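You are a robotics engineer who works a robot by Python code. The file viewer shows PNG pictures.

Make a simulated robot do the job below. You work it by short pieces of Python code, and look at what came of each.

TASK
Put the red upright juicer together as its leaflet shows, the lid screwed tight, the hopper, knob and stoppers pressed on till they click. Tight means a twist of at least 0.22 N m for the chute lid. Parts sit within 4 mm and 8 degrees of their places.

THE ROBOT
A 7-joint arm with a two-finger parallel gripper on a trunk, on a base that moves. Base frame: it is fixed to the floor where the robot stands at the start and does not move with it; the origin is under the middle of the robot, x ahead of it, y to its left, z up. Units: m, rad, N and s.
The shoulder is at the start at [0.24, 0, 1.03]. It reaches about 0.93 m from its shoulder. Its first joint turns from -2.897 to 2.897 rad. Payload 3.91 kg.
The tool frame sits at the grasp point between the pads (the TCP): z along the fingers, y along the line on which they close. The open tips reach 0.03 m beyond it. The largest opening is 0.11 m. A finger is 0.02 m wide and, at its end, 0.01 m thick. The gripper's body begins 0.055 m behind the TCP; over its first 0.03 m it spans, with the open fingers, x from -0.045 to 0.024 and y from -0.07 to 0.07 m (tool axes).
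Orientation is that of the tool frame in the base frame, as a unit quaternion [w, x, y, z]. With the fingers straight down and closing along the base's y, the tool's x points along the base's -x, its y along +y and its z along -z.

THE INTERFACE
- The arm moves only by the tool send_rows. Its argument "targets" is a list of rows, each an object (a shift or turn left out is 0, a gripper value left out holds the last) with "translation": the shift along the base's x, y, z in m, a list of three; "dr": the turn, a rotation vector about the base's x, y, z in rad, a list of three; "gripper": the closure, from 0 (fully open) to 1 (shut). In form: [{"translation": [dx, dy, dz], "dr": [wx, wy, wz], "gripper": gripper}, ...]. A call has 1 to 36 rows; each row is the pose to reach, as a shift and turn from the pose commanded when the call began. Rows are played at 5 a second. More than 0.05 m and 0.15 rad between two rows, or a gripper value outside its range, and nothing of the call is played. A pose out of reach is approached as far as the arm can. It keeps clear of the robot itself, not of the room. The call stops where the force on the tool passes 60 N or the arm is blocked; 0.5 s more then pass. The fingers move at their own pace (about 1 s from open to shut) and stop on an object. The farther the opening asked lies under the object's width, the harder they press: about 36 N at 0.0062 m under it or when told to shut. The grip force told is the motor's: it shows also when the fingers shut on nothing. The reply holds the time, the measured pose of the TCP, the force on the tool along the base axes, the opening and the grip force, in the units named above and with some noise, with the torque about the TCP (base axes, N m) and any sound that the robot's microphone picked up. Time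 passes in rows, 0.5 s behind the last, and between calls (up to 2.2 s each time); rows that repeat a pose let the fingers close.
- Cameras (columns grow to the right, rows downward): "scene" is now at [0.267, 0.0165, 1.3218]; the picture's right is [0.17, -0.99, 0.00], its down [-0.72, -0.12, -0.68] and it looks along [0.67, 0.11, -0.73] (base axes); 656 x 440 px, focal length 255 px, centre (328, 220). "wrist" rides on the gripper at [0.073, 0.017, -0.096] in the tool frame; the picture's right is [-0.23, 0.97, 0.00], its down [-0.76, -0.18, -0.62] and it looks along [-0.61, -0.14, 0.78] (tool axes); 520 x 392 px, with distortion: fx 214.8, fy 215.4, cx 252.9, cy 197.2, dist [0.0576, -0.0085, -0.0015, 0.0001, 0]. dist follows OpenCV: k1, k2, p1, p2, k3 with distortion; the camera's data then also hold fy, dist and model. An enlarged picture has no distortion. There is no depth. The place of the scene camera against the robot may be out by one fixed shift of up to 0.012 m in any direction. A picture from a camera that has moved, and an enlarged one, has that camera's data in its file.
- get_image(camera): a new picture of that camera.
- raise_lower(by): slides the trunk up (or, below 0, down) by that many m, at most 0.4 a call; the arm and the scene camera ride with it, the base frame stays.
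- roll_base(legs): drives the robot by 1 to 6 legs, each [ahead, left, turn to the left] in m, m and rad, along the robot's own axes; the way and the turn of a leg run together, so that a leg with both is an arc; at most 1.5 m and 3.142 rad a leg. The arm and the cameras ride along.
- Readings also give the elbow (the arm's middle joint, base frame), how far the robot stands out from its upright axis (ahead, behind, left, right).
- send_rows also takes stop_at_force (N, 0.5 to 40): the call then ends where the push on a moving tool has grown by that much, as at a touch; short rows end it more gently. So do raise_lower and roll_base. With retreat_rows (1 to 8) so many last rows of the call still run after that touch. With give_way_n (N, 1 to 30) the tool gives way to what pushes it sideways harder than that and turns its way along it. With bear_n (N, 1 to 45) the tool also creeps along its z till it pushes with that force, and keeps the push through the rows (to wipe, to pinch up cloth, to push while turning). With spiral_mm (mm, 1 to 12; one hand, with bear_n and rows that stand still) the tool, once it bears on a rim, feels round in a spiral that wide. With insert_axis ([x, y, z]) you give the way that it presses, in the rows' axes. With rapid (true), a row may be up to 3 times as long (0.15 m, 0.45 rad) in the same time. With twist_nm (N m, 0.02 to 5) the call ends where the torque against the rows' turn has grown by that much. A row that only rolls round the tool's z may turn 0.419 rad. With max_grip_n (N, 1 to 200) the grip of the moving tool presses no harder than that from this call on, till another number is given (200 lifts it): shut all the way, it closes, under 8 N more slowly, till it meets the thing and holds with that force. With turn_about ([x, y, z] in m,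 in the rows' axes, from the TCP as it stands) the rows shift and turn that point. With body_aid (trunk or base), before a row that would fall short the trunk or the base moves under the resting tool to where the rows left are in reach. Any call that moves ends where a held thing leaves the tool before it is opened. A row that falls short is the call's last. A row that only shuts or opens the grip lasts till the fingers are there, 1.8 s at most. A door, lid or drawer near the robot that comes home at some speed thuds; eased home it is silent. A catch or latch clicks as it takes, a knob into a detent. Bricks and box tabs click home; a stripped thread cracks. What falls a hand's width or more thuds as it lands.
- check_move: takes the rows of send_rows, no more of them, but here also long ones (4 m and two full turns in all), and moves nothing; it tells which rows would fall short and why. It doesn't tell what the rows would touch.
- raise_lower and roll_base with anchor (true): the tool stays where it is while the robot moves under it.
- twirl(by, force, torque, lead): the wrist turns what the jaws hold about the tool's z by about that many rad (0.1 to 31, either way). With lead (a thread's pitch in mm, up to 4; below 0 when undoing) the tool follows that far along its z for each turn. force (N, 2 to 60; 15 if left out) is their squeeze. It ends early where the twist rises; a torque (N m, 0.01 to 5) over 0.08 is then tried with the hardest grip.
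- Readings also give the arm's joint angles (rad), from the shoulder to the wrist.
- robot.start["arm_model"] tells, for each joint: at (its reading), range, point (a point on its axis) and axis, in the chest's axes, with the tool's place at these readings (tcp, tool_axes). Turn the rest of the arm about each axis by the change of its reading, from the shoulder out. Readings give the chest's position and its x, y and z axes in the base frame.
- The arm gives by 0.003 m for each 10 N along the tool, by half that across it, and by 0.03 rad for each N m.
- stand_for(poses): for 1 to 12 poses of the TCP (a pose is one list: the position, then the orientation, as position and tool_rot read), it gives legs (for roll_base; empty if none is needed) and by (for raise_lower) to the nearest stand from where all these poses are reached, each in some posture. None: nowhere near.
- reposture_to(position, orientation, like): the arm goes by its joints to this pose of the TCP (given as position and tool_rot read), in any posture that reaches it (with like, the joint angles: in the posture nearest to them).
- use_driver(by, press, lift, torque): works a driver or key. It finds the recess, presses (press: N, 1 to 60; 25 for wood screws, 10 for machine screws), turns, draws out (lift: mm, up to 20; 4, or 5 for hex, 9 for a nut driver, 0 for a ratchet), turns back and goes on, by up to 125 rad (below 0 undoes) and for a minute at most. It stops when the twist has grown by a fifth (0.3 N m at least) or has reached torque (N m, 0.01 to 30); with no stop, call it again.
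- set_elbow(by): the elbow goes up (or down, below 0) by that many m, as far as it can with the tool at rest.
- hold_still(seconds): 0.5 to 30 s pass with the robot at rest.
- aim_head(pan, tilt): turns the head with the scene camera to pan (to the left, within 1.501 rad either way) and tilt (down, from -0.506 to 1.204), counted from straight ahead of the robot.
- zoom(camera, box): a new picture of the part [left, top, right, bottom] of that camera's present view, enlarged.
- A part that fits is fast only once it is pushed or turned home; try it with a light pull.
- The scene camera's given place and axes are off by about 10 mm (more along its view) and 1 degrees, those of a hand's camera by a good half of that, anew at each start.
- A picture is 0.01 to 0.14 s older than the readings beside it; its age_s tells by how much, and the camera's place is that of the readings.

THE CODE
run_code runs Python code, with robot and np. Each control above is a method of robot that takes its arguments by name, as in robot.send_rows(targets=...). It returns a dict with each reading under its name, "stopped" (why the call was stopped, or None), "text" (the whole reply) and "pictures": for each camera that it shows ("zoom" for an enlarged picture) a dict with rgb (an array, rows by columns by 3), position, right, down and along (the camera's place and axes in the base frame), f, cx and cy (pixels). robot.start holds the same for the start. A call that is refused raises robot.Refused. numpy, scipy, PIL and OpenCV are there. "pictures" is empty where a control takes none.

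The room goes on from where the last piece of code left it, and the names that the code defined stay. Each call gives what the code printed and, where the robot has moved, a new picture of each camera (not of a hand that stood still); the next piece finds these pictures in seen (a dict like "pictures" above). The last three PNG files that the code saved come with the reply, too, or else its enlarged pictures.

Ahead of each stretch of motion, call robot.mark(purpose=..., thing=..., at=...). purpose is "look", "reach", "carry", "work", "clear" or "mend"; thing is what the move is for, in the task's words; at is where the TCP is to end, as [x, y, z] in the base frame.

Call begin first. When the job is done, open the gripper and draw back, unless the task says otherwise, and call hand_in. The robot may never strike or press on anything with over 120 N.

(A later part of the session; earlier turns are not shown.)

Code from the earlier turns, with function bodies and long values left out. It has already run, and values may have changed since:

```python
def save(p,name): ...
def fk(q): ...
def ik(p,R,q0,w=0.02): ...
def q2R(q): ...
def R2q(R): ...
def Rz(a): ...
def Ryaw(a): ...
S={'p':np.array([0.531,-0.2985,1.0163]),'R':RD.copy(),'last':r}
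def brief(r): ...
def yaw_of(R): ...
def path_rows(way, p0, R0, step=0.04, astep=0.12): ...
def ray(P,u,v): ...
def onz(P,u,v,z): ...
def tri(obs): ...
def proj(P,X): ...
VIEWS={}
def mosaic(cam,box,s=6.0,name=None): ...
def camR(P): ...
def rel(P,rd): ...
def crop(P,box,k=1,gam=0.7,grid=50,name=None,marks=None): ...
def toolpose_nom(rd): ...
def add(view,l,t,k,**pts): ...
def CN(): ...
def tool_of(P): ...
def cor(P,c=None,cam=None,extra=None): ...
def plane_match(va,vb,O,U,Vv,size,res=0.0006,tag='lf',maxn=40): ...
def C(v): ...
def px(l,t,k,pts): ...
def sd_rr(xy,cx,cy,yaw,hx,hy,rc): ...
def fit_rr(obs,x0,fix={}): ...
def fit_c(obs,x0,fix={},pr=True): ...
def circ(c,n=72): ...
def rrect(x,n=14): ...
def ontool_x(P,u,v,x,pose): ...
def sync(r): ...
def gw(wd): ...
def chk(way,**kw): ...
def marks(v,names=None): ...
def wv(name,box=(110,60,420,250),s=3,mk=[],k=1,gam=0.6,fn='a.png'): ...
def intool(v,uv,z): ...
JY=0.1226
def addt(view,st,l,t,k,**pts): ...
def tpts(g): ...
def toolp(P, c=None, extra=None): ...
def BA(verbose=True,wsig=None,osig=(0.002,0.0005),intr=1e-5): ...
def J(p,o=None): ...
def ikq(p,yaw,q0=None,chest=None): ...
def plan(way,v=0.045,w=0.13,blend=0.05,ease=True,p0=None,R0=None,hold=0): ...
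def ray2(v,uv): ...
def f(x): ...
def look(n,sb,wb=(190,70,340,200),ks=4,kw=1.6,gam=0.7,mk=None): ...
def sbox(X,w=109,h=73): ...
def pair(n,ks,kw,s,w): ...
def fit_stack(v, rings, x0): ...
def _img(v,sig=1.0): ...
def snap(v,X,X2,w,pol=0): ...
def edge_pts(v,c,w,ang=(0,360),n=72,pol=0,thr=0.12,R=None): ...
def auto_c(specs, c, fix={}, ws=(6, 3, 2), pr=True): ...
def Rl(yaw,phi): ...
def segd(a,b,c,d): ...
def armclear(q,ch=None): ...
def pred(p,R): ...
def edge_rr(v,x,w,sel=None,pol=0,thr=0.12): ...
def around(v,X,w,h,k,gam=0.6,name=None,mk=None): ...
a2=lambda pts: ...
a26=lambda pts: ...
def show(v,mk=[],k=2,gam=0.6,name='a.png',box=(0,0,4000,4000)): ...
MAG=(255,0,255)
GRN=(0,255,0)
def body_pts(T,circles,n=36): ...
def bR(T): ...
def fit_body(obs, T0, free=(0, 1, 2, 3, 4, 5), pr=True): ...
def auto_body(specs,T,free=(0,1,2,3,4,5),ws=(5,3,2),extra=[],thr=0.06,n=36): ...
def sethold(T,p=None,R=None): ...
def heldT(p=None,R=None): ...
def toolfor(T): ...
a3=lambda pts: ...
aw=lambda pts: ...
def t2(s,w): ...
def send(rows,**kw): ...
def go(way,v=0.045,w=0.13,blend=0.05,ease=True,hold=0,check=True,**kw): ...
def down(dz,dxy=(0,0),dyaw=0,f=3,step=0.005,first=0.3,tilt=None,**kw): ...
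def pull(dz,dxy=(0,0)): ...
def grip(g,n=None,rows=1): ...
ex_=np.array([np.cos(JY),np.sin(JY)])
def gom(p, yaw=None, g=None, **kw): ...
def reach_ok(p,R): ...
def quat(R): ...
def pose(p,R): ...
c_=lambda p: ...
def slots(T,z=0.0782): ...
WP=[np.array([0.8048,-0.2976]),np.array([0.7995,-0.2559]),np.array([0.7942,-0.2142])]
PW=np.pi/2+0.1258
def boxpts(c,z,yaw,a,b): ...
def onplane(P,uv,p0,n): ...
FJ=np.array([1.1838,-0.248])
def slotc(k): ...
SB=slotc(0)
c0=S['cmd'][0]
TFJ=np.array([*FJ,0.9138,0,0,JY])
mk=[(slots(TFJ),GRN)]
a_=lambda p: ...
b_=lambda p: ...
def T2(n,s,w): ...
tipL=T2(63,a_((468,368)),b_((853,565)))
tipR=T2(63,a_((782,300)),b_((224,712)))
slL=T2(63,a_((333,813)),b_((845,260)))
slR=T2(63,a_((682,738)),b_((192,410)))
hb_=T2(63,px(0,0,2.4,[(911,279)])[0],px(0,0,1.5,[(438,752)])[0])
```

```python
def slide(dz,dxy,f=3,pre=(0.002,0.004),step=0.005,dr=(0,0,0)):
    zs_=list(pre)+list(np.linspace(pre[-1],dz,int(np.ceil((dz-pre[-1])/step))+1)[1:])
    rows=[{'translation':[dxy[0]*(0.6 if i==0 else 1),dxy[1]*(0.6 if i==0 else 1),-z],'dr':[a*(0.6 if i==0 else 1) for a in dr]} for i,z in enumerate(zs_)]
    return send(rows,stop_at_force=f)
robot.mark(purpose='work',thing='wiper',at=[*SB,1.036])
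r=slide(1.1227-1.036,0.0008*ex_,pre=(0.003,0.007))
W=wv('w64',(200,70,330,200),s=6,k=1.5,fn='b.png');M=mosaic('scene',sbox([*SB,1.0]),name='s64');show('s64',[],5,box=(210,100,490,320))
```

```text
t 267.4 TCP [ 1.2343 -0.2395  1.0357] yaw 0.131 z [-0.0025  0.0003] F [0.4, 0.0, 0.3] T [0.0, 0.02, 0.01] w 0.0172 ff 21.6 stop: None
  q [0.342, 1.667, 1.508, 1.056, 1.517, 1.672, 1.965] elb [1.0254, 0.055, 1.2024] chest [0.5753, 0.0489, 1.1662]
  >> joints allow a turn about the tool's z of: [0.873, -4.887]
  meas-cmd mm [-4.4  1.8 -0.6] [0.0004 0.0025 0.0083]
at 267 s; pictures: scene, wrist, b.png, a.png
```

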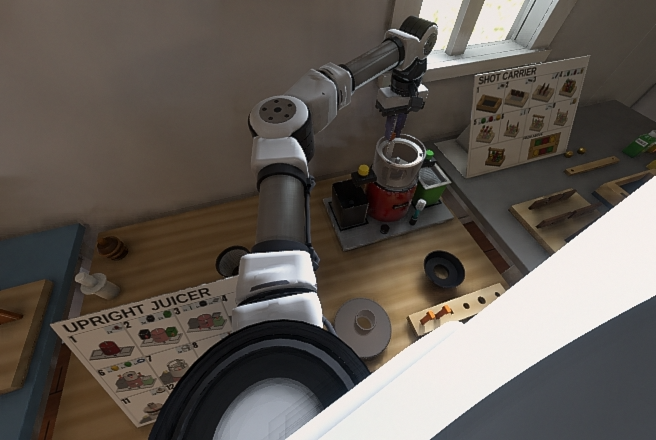

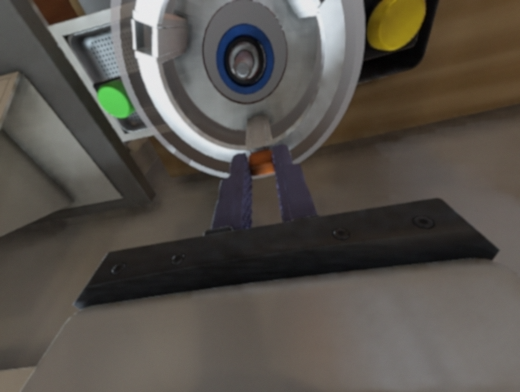

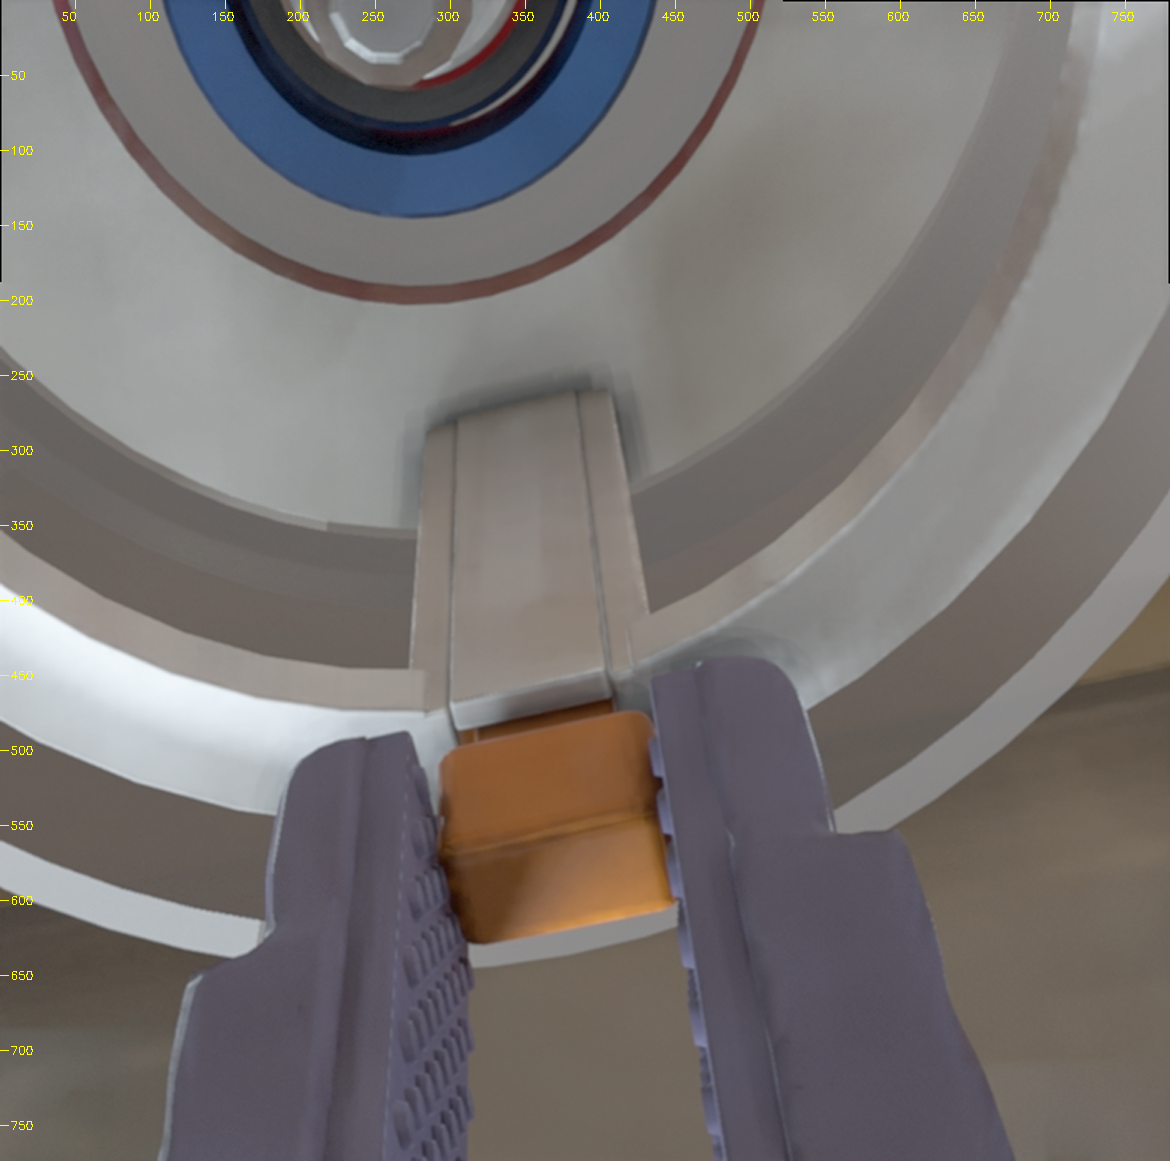

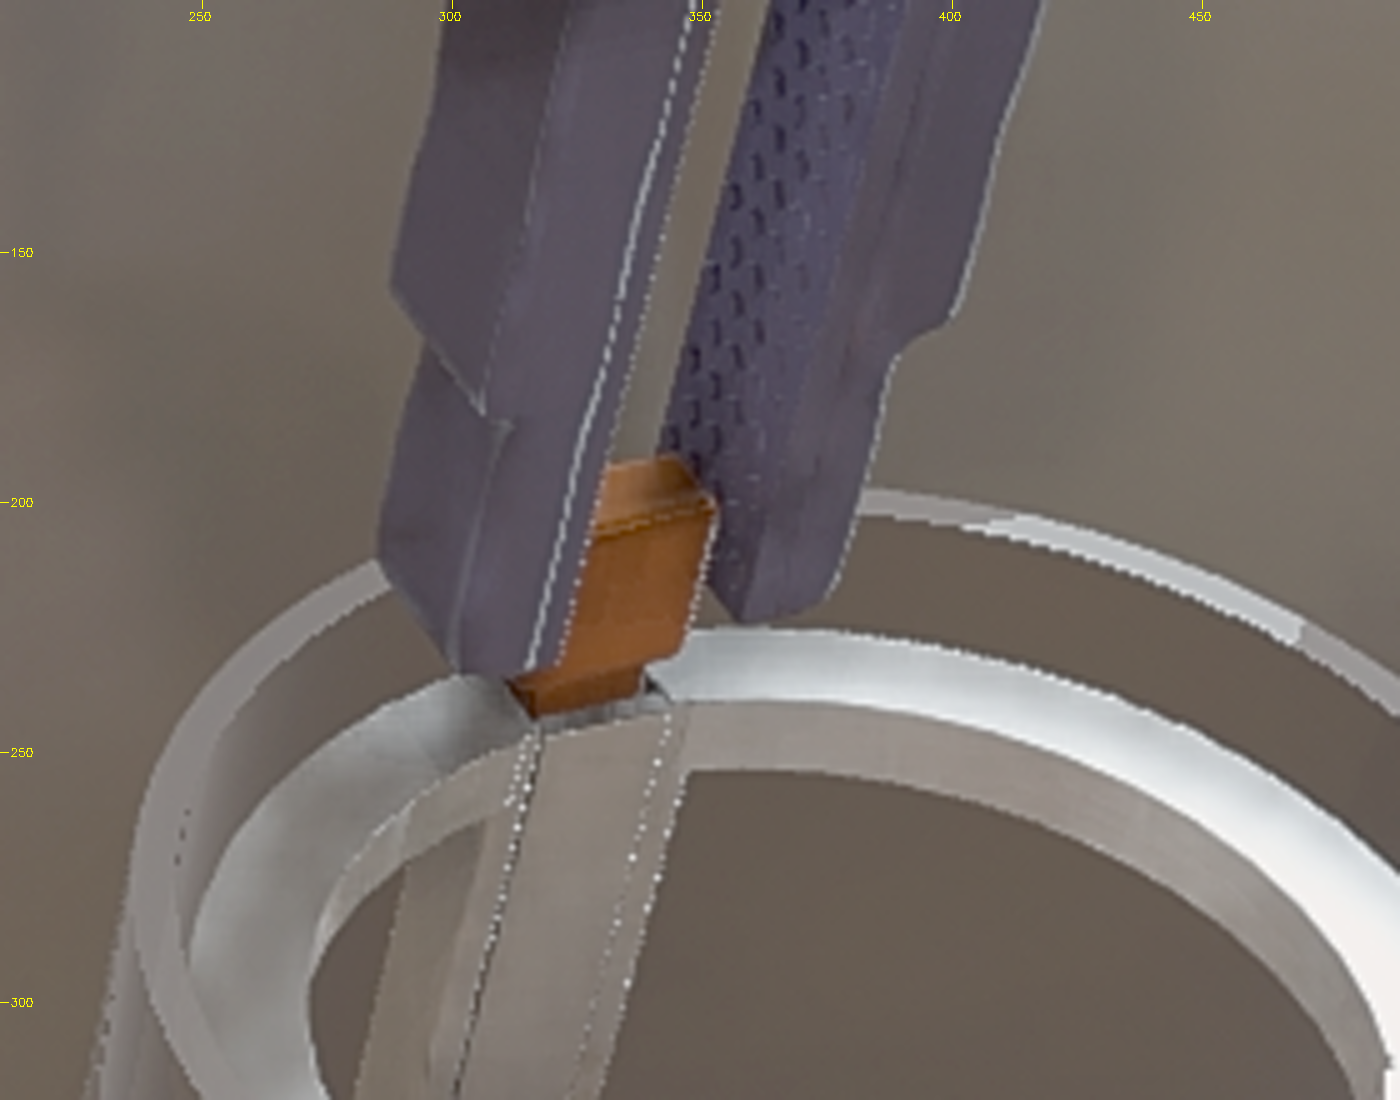

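```python
robot.mark(purpose='clear',thing='wiper',at=[*SB,1.07])
r=grip(gw(0.028))
mosaic('scene',sbox([*SB,1.0]),name='s65');show('s65',[],5,box=(210,100,490,320))
S['cmd']=(S['p']+[0.002,-0.001,0.0005],Ryaw(S['yaw']-0.003))
robot.mark(purpose='reach',thing='wiper',at=[*WP[1],0.876])
c0=S['cmd'][0]
r=go([(c0+[0,0,0.04],None,None),([1.05,-0.25,1.07],0.9,None),([*WP[1],0.98],PW,None),([*WP[1],0.90],None,None)],blend=[0.016,0.06,0.035])
mk=[(boxpts(w_,0.8545,0.1258,0.00825,0.00425),MAG) for w_ in WP[1:]]
W=wv('w66',(200,70,330,200),s=6,mk=mk,k=1.3,fn='b.png')
```

```text
t 268.2 TCP [ 1.2363 -0.24    1.0352] yaw 0.124 z [-0.001  -0.0007] F [0.1, 0.0, 0.1] T [-0.04, 0.0, -0.01] w 0.0279 ff 0.2 stop: None
  q [0.342, 1.667, 1.508, 1.056, 1.517, 1.672, 1.969] elb [1.0254, 0.055, 1.2024] chest [0.5753, 0.0489, 1.1663]
  >> mean force: [0.05, -0.07, -0.02]
  >> joints allow a turn about the tool's z of: [0.873, -4.887]
t 272.2 TCP [ 0.7981 -0.2552  0.9003] yaw 1.693 z [-0.0041 -0.0016] F [0.8, -0.3, 0.0] T [0.02, 0.01, 0.02] w 0.0279 ff 0.0 stop: None
  q [0.443, 1.642, 1.791, 2.271, 1.656, 1.351, -0.909] elb [1.0249, 0.0186, 1.1851] chest [0.5754, 0.0481, 1.1672]
  >> joints allow a turn about the tool's z of: [3.84, -2.094]
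  meas-cmd mm [-1.4  0.7  0.3] [-0.0016  0.0041 -0.0034]
at 272 s; pictures: scene, wrist, a.png, b.png
```

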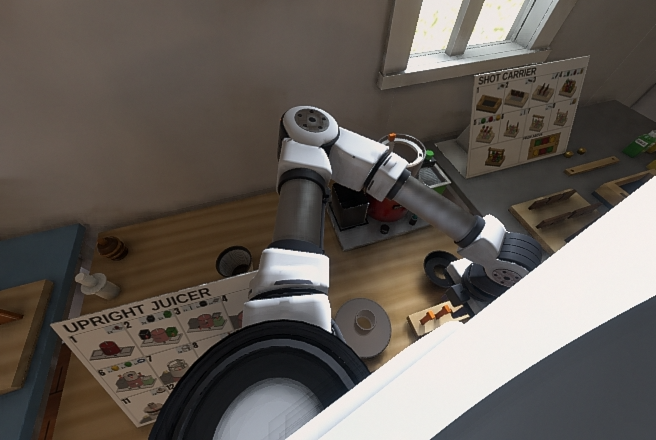

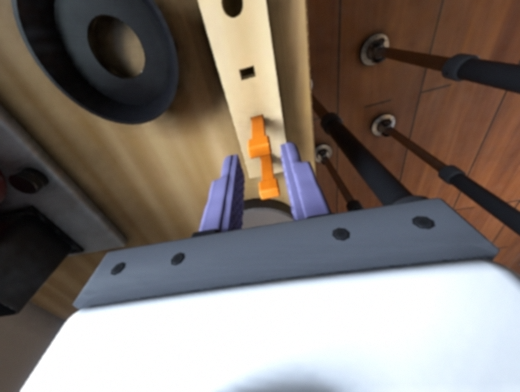

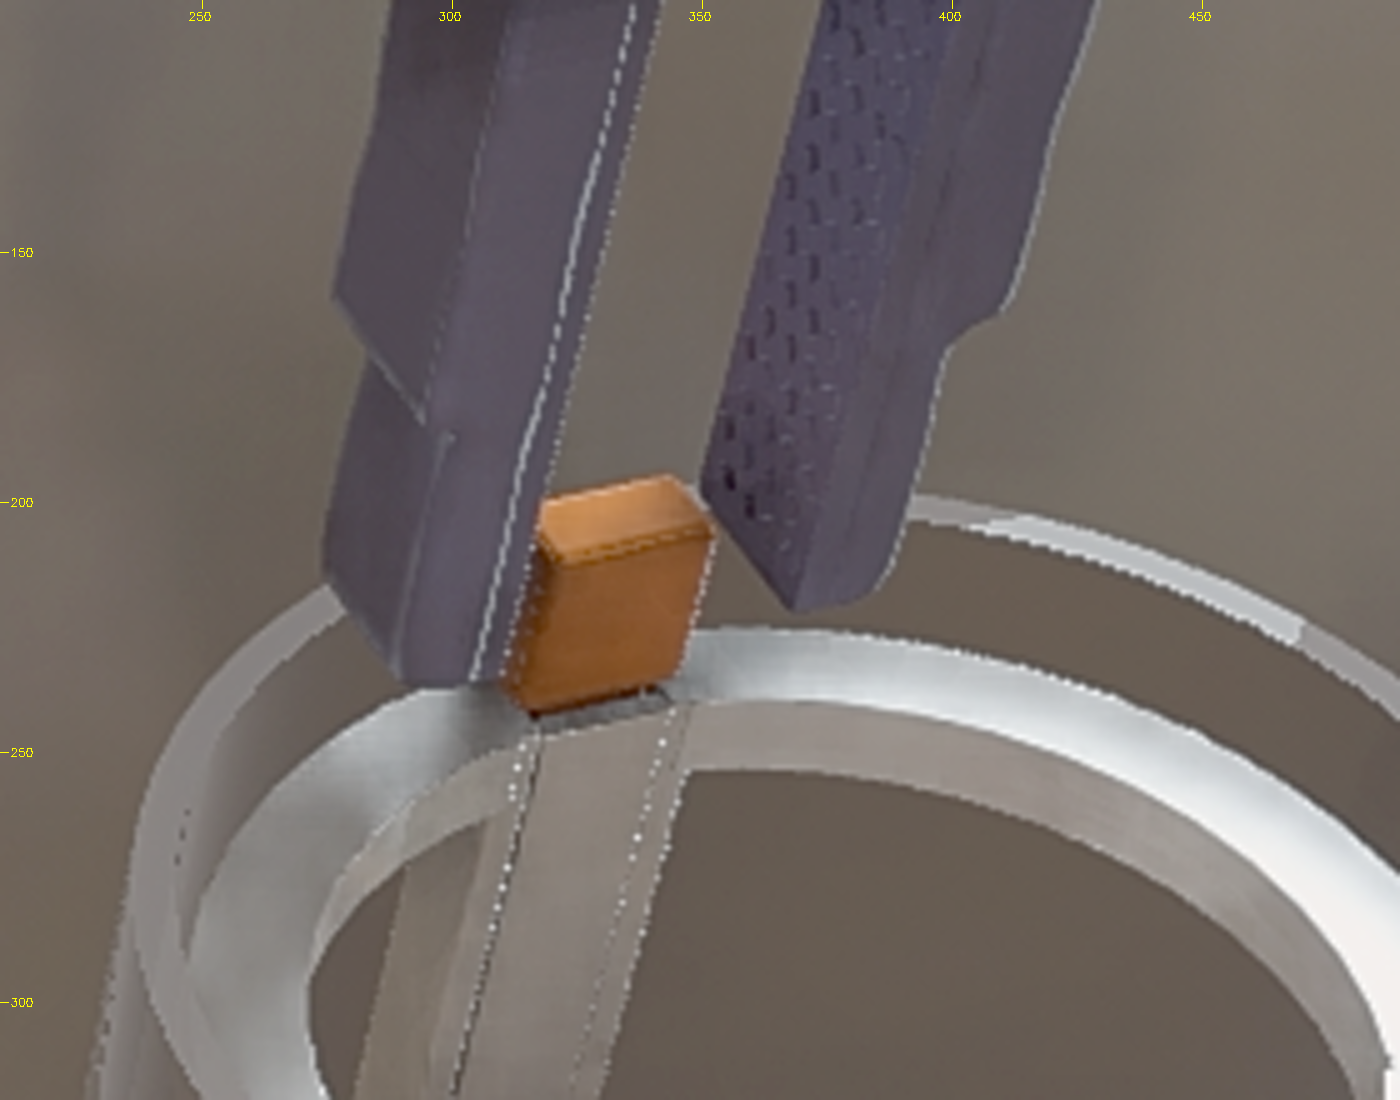

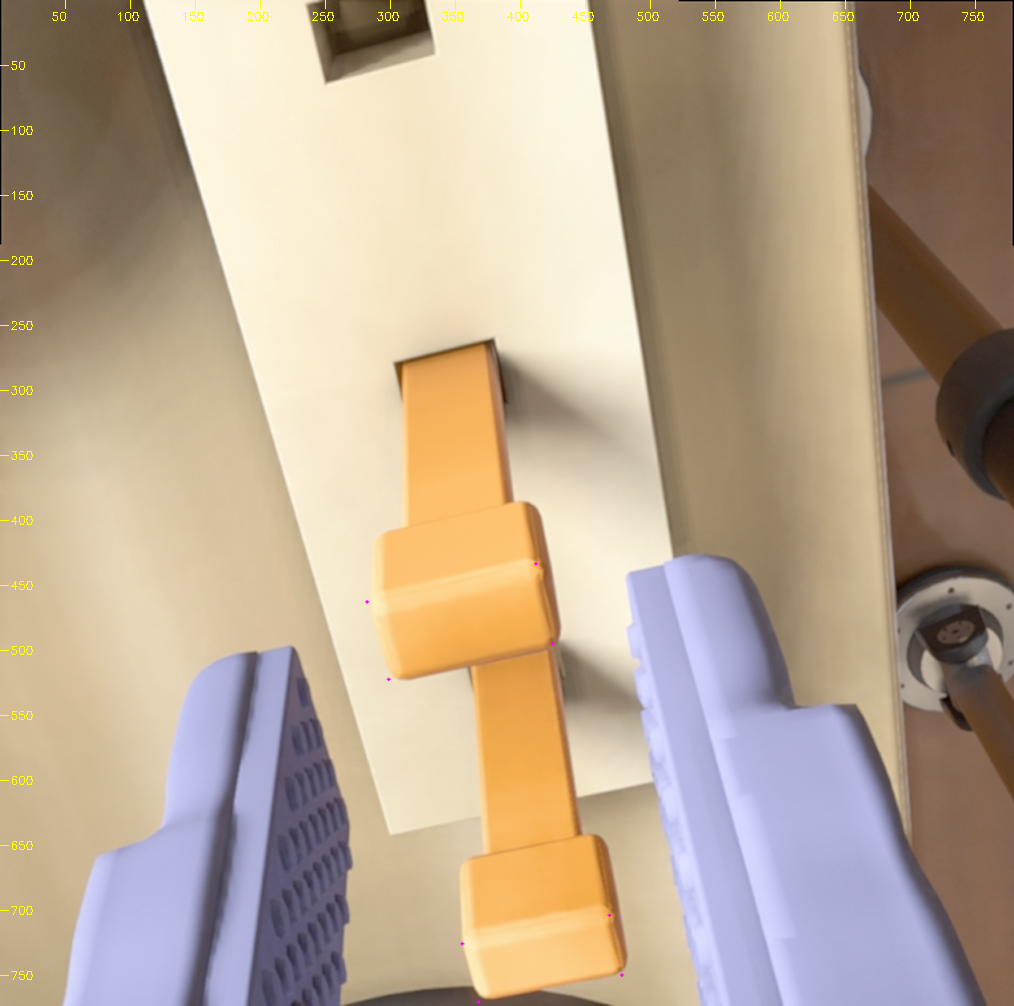

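```python
hc=onz(C('w66'),*px(0,0,1.3,[(467,619)])[0],0.8545);print(hc)
r=gom([hc[0],hc[1],0.8755],PW,v=0.012)
r=grip(1.0,25)
W=wv('w67',(200,70,330,200),s=6,k=1.0,fn='c.png')
assert 0.016<r['width']<0.0185
zg=S['p'][2];SFL=slotc(1);PL=JY+2*np.pi/3
robot.mark(purpose='carry',thing='wiper',at=[*SFL,1.036])
c0=S['cmd'][0]
r=go([(c0+[0,0,0.045],None,None),(c0+[0,0,0.13],None,None),([1.03,-0.215,1.14],PL-0.1,None),([*SFL,1.138],PL,None),([*SFL,1.119],None,None)],v=0.04,blend=[0.0,0.06,0.05,0.014])
mk=[(slots(TFJ),GRN)]
W=wv('w68',(200,70,330,200),s=6,k=1.5,fn='b.png');M=mosaic('scene',sbox([*SFL,1.02]),name='s68')
around('s68',[*SFL,1.0],110,110,10,gam=0.7,name='a.png');around('w68',[*SFL,0.995],150,130,8,gam=0.8,name='b.png');
```

```text
[ 0.7988 -0.2562  0.8545]
t 273.2 TCP [ 0.7998 -0.2558  0.8761] yaw 1.691 z [-0.0039 -0.0031] F [-0.3, 0.3, 0.9] T [-0.01, -0.03, -0.01] w 0.0279 ff 0.0 stop: None
  q [0.454, 1.611, 1.848, 2.253, 1.716, 1.325, -0.913] elb [1.0226, 0.0128, 1.1732] chest [0.5754, 0.048, 1.1672]
  >> joints allow a turn about the tool's z of: [3.84, -2.094]
  meas-cmd mm [-0.4  1.1  1. ] [-0.0031  0.0039 -0.0055]
t 274.1 TCP [ 0.7998 -0.2556  0.8761] yaw 1.691 z [-0.0041 -0.0033] F [-0.3, 0.8, 0.8] T [0.02, 0.07, -0.02] w 0.0172 ff 22.8 stop: None
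  q [0.452, 1.611, 1.85, 2.253, 1.717, 1.325, -0.913] elb [1.0226, 0.0128, 1.1732] chest [0.5753, 0.0481, 1.1672]
  >> mean force: [-0.1, -0.03, 0.24]
  >> joints allow a turn about the tool's z of: [3.84, -2.094]
t 277.5 TCP [ 1.1494 -0.2021  1.1209] yaw 2.213 z [ 0.0003 -0.0074] F [0.6, -0.6, -0.1] T [0.0, -0.01, -0.03] w 0.0172 ff 23.3 stop: None
  q [0.126, 1.826, 1.436, 1.473, 1.325, 1.719, -0.349] elb [1.0147, 0.1263, 1.261] chest [0.5754, 0.0482, 1.1668]
  >> joints allow a turn about the tool's z of: [3.316, -2.793]
  meas-cmd mm [-1.6  2.4  1.9] [-0.0074 -0.0003 -0.0039]
s68 l,t 262 200 k 10
w68 l,t 274 199 k 8
at 278 s; pictures: scene, wrist, c.png, a.png, b.png
```

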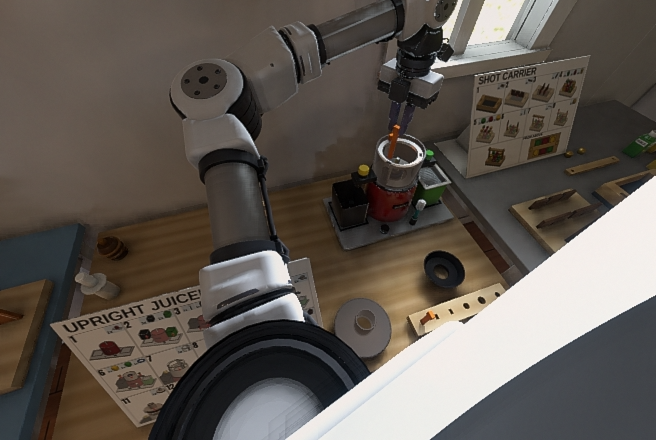

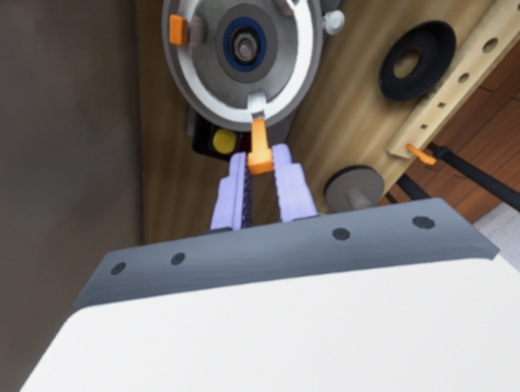

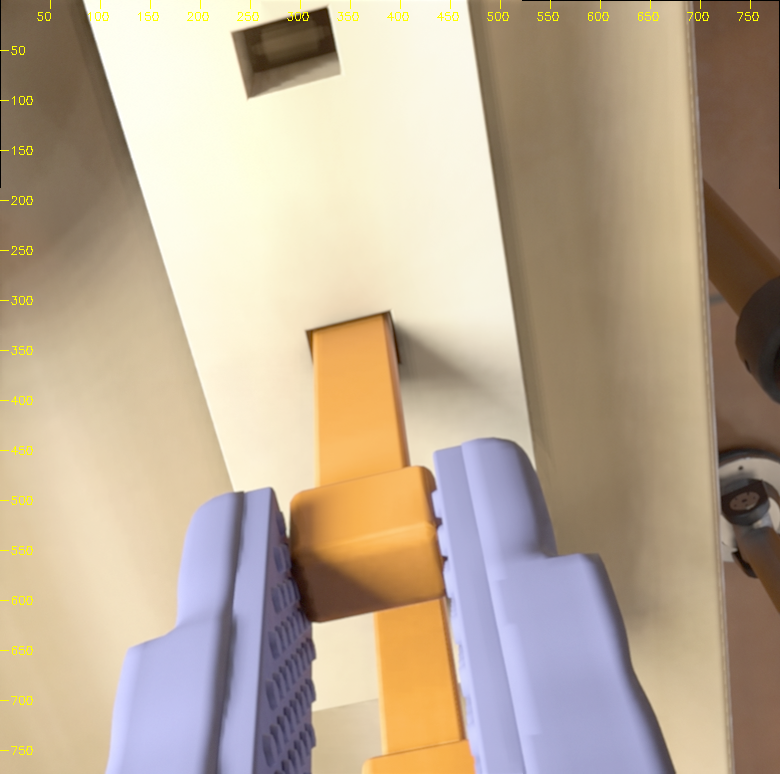

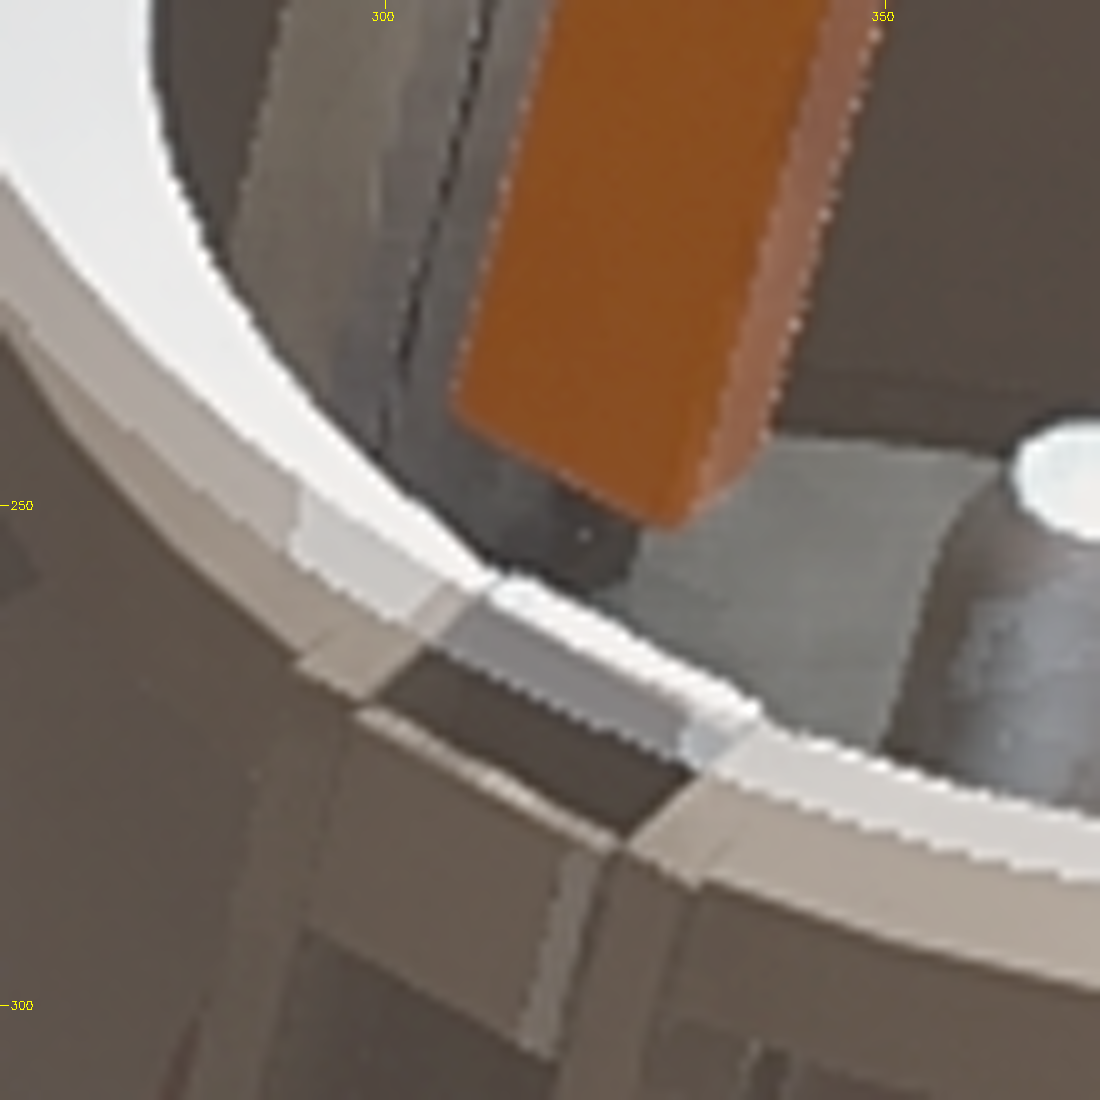

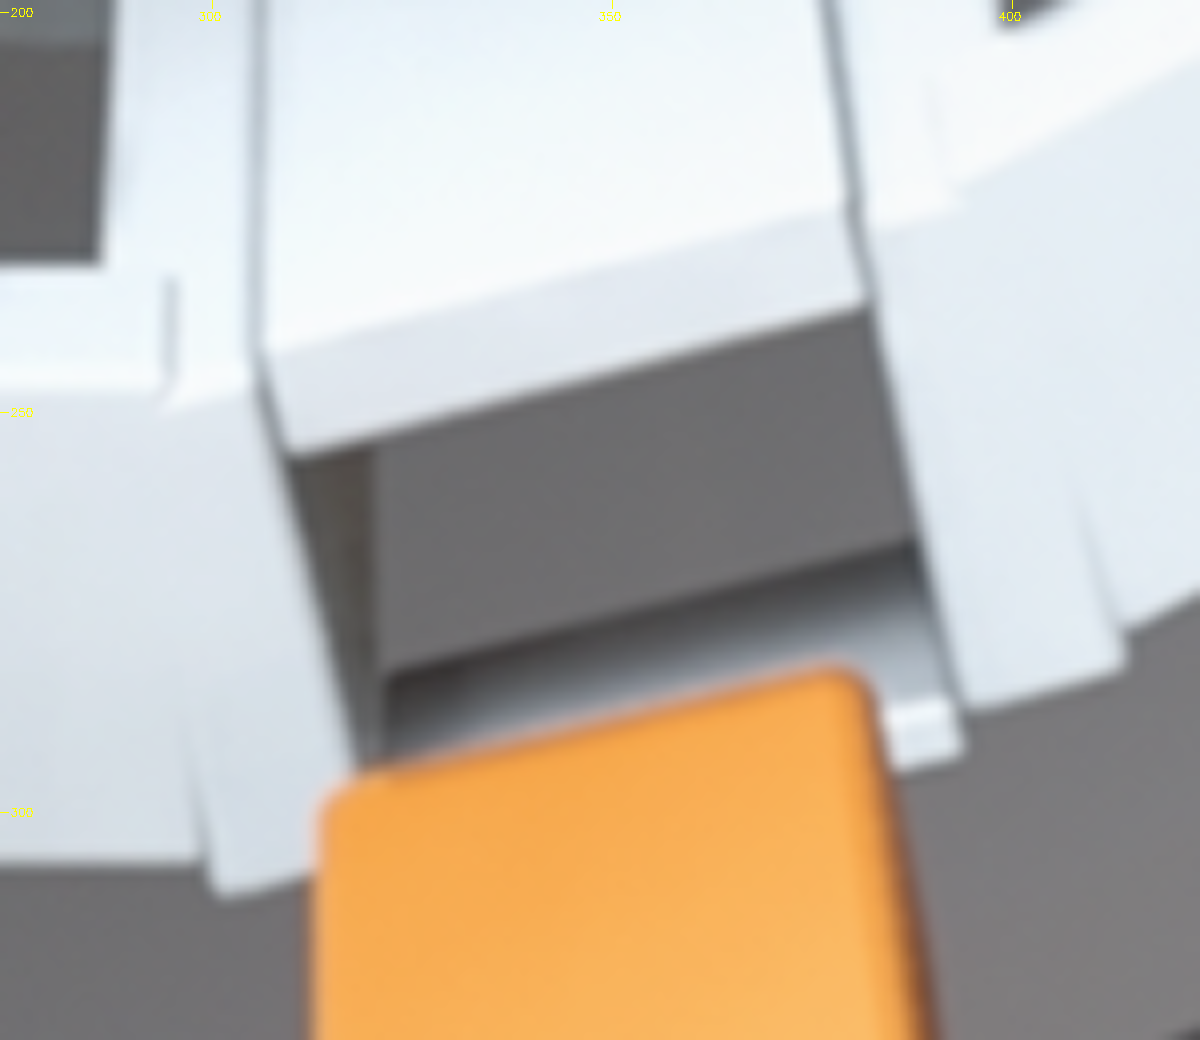

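```python
a_=lambda p:px(262,200,10,[p])[0];b_=lambda p:px(274,199,8,[p])[0]
def RTc(X,a): d=np.array(X)[:2]-FJ;return (np.array([d@[np.cos(a),np.sin(a)],d@[-np.sin(a),np.cos(a)]])*1000).round(2)
tF=T2(68,a_((768,462)),b_((868,652)));sF=T2(68,a_((745,733)),b_((872,305)));sB=T2(68,a_((487,600)),b_((287,460)))
print('tip inner front',RTc(tF,PL),tF[2].round(4),'slot',RTc(sF,PL),sF[2].round(4),RTc(sB,PL),sB[2].round(4))
zt_=tF[2];zs=(sF[2]+sB[2])/2
print('scene tip',[RTc(onz(C('s68'),*a_(p),zt_),PL) for p in [(447,410),(675,535),(768,462)]],'slot',[RTc(onz(C('s68'),*a_(p),zs),PL) for p in [(368,700),(624,838),(745,733),(487,600)]])
print('wrist tip',[RTc(onz(C('w68'),*b_(p),zt_),PL) for p in [(318,785),(868,652)]],'slot',[RTc(onz(C('w68'),*b_(p),zs),PL) for p in [(287,460),(872,305),(960,700)]])
print('TCP',RTc(S['p'],PL),S['p'][2]-zt_)
hd_=intool('w68',px(0,0,1.0,[(367,570)])[0],zg-0.8545);print('head',RTc(S['p']+S['R']@hd_,PL))
```

```text
tip inner front [53.56  6.53] 1.0092 slot [51.37  7.79] 0.9934 [51.63 -5.33] 0.9933
scene tip [array([59.82, -4.23]), array([59.84,  7.38]), array([53.35,  7.73])] slot [array([60.34, -4.28]), array([60.09,  8.85]), array([51.04,  9.02]), array([51.55, -4.08])]
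wrist tip [array([53.95, -6.23]), array([53.97,  5.39])] slot [array([52.02, -6.48]), array([51.82,  6.58]), array([60.52,  6.75])]
TCP [57.41 -0.17] 0.11161563100856453
head [55.95 -0.45]
at 278 s; pictures: none, as the robot has not moved
```

```python
def rt(a,dr,dt): return np.array([np.cos(a),np.sin(a)])*dr+np.array([-np.sin(a),np.cos(a)])*dt
robot.mark(purpose='work',thing='wiper',at=[*SFL,1.036])
r=slide(S['p'][2]-1.0355,rt(PL,-0.0007,0.0006),pre=(0.003,0.007))
W=wv('w69',(200,70,330,200),s=6,k=1.3,fn='b.png');M=mosaic('scene',sbox([*SFL,1.0]),name='s69');show('s69',[],5,box=(190,90,490,330))
```

```text
t 282.0 TCP [ 1.1495 -0.2044  1.0353] yaw 2.213 z [-0.002  -0.0072] F [-1.2, -0.1, 0.6] T [0.04, -0.01, 0.03] w 0.0172 ff 22.7 stop: stopped in row 18: the force on the tool changed by as much as was asked; the commanded pose now lies on the row's line, as far along as the tool got
  q [0.112, 1.721, 1.538, 1.545, 1.419, 1.6, -0.375] elb [1.0196, 0.1346, 1.2195] chest [0.5753, 0.0481, 1.1668]
  >> joints allow a turn about the tool's z of: [3.316, -2.793]
  >> stopped in row 18: the force on the tool changed by as much as was asked; the commanded pose now lies on the row's line, as far along as the tool got
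at 282 s; pictures: scene, wrist, b.png, a.png
```

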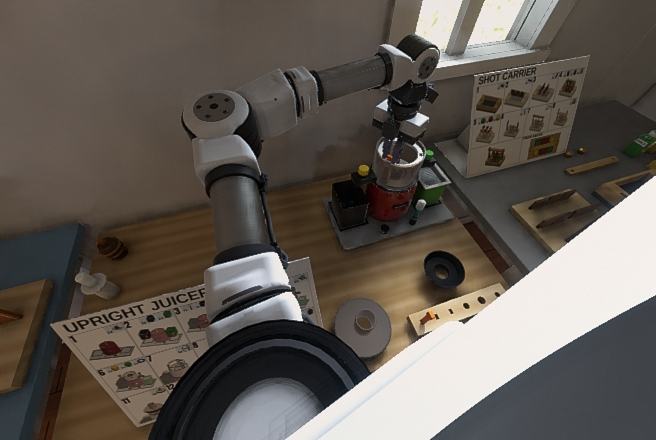

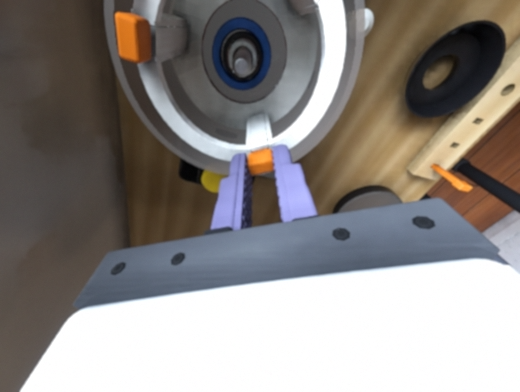

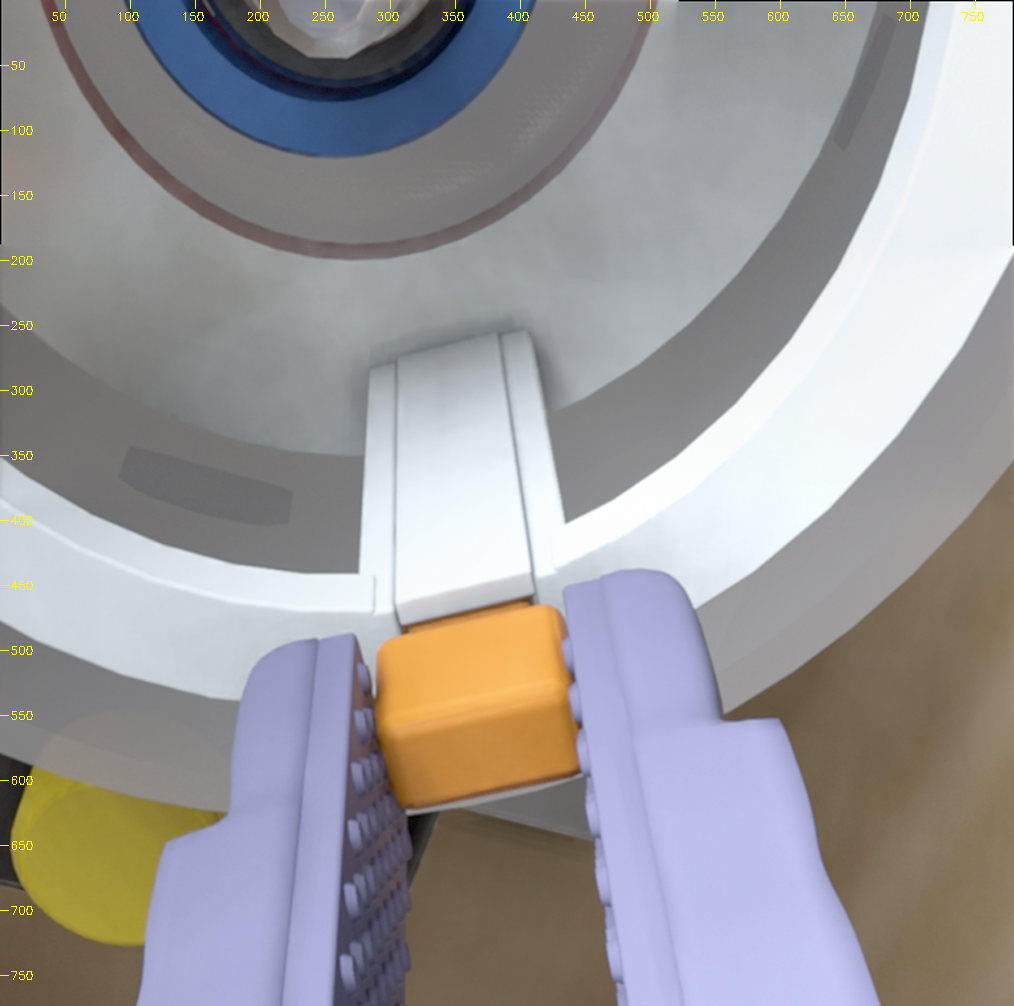

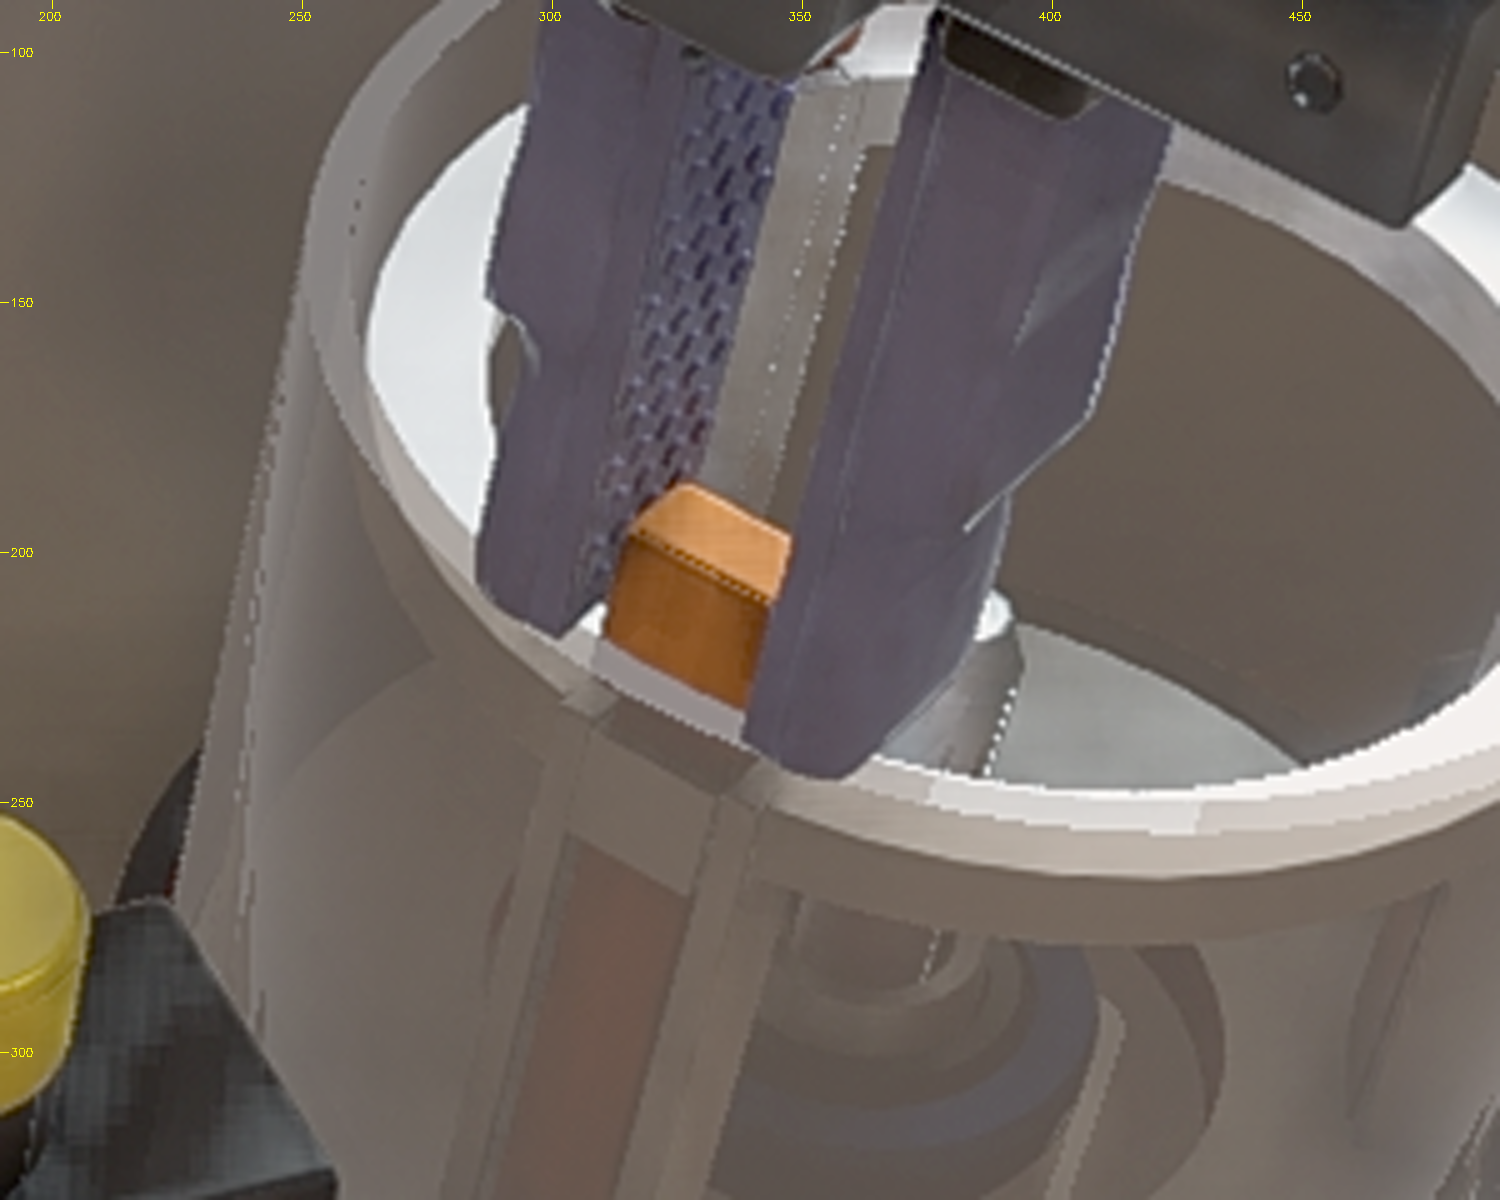

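```python
robot.mark(purpose='clear',thing='wiper',at=[*SFL,1.07])
r=send([{'translation':[0,0,0.001],'gripper':gw(0.028)},{'translation':[0,0,0.002],'gripper':gw(0.028)}])
mosaic('scene',sbox([*SFL,1.0]),name='s70');show('s70',[],4,box=(190,90,490,330))
S['cmd']=(S['p']+[0.0005,-0.0005,0.0],Ryaw(S['yaw']+0.003))
robot.mark(purpose='reach',thing='wiper',at=[*WP[2],0.876])
c0=S['cmd'][0]
r=go([(c0+[0,0,0.035],None,None),([1.02,-0.21,1.06],PL-0.2,None),([*WP[2],0.975],PW,None),([*WP[2],0.90],None,None)],blend=[0.015,0.06,0.035])
print(armclear(S['last']['joint angles']))
mk=[(boxpts(w_,0.8545,0.1258,0.00825,0.00425),MAG) for w_ in WP[2:]]
W=wv('w71',(200,70,330,200),s=6,mk=mk,k=1.3,fn='b.png')
```

```text
t 283.1 TCP [ 1.1492 -0.2051  1.036 ] yaw 2.213 z [-0.001 -0.008] F [-0.2, -0.5, 0.0] T [0.02, 0.01, -0.03] w 0.0281 ff 0.0 stop: None
  q [0.112, 1.723, 1.536, 1.546, 1.417, 1.602, -0.379] elb [1.0208, 0.1341, 1.2205] chest [0.5754, 0.0481, 1.1668]
  >> joints allow a turn about the tool's z of: [3.316, -2.793]
  meas-cmd mm [-0.3 -0.7 -1.4] [-0.0008 -0.001   0.0002]
t 285.9 TCP [ 0.7932 -0.2154  0.9021] yaw 1.696 z [-0.0012 -0.0057] F [0.1, 0.0, -0.2] T [0.04, -0.01, 0.01] w 0.0281 ff 0.0 stop: None
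  q [0.346, 1.623, 1.792, 2.396, 1.702, 1.377, -0.949] elb [1.0295, 0.0516, 1.1801] chest [0.5764, 0.0479, 1.1672]
  >> joints allow a turn about the tool's z of: [3.84, -2.094]
  meas-cmd mm [-1.  -1.2  2.1] [-0.0057  0.0012 -0.0007]
{'elbow': array([1.03 , 0.052, 1.178]), 'upper': np.float64(0.156), 'fore': np.float64(0.173), 'elb': np.float64(0.202), 'wrist': np.float64(0.277)}
at 286 s; pictures: scene, wrist, a.png, b.png
```

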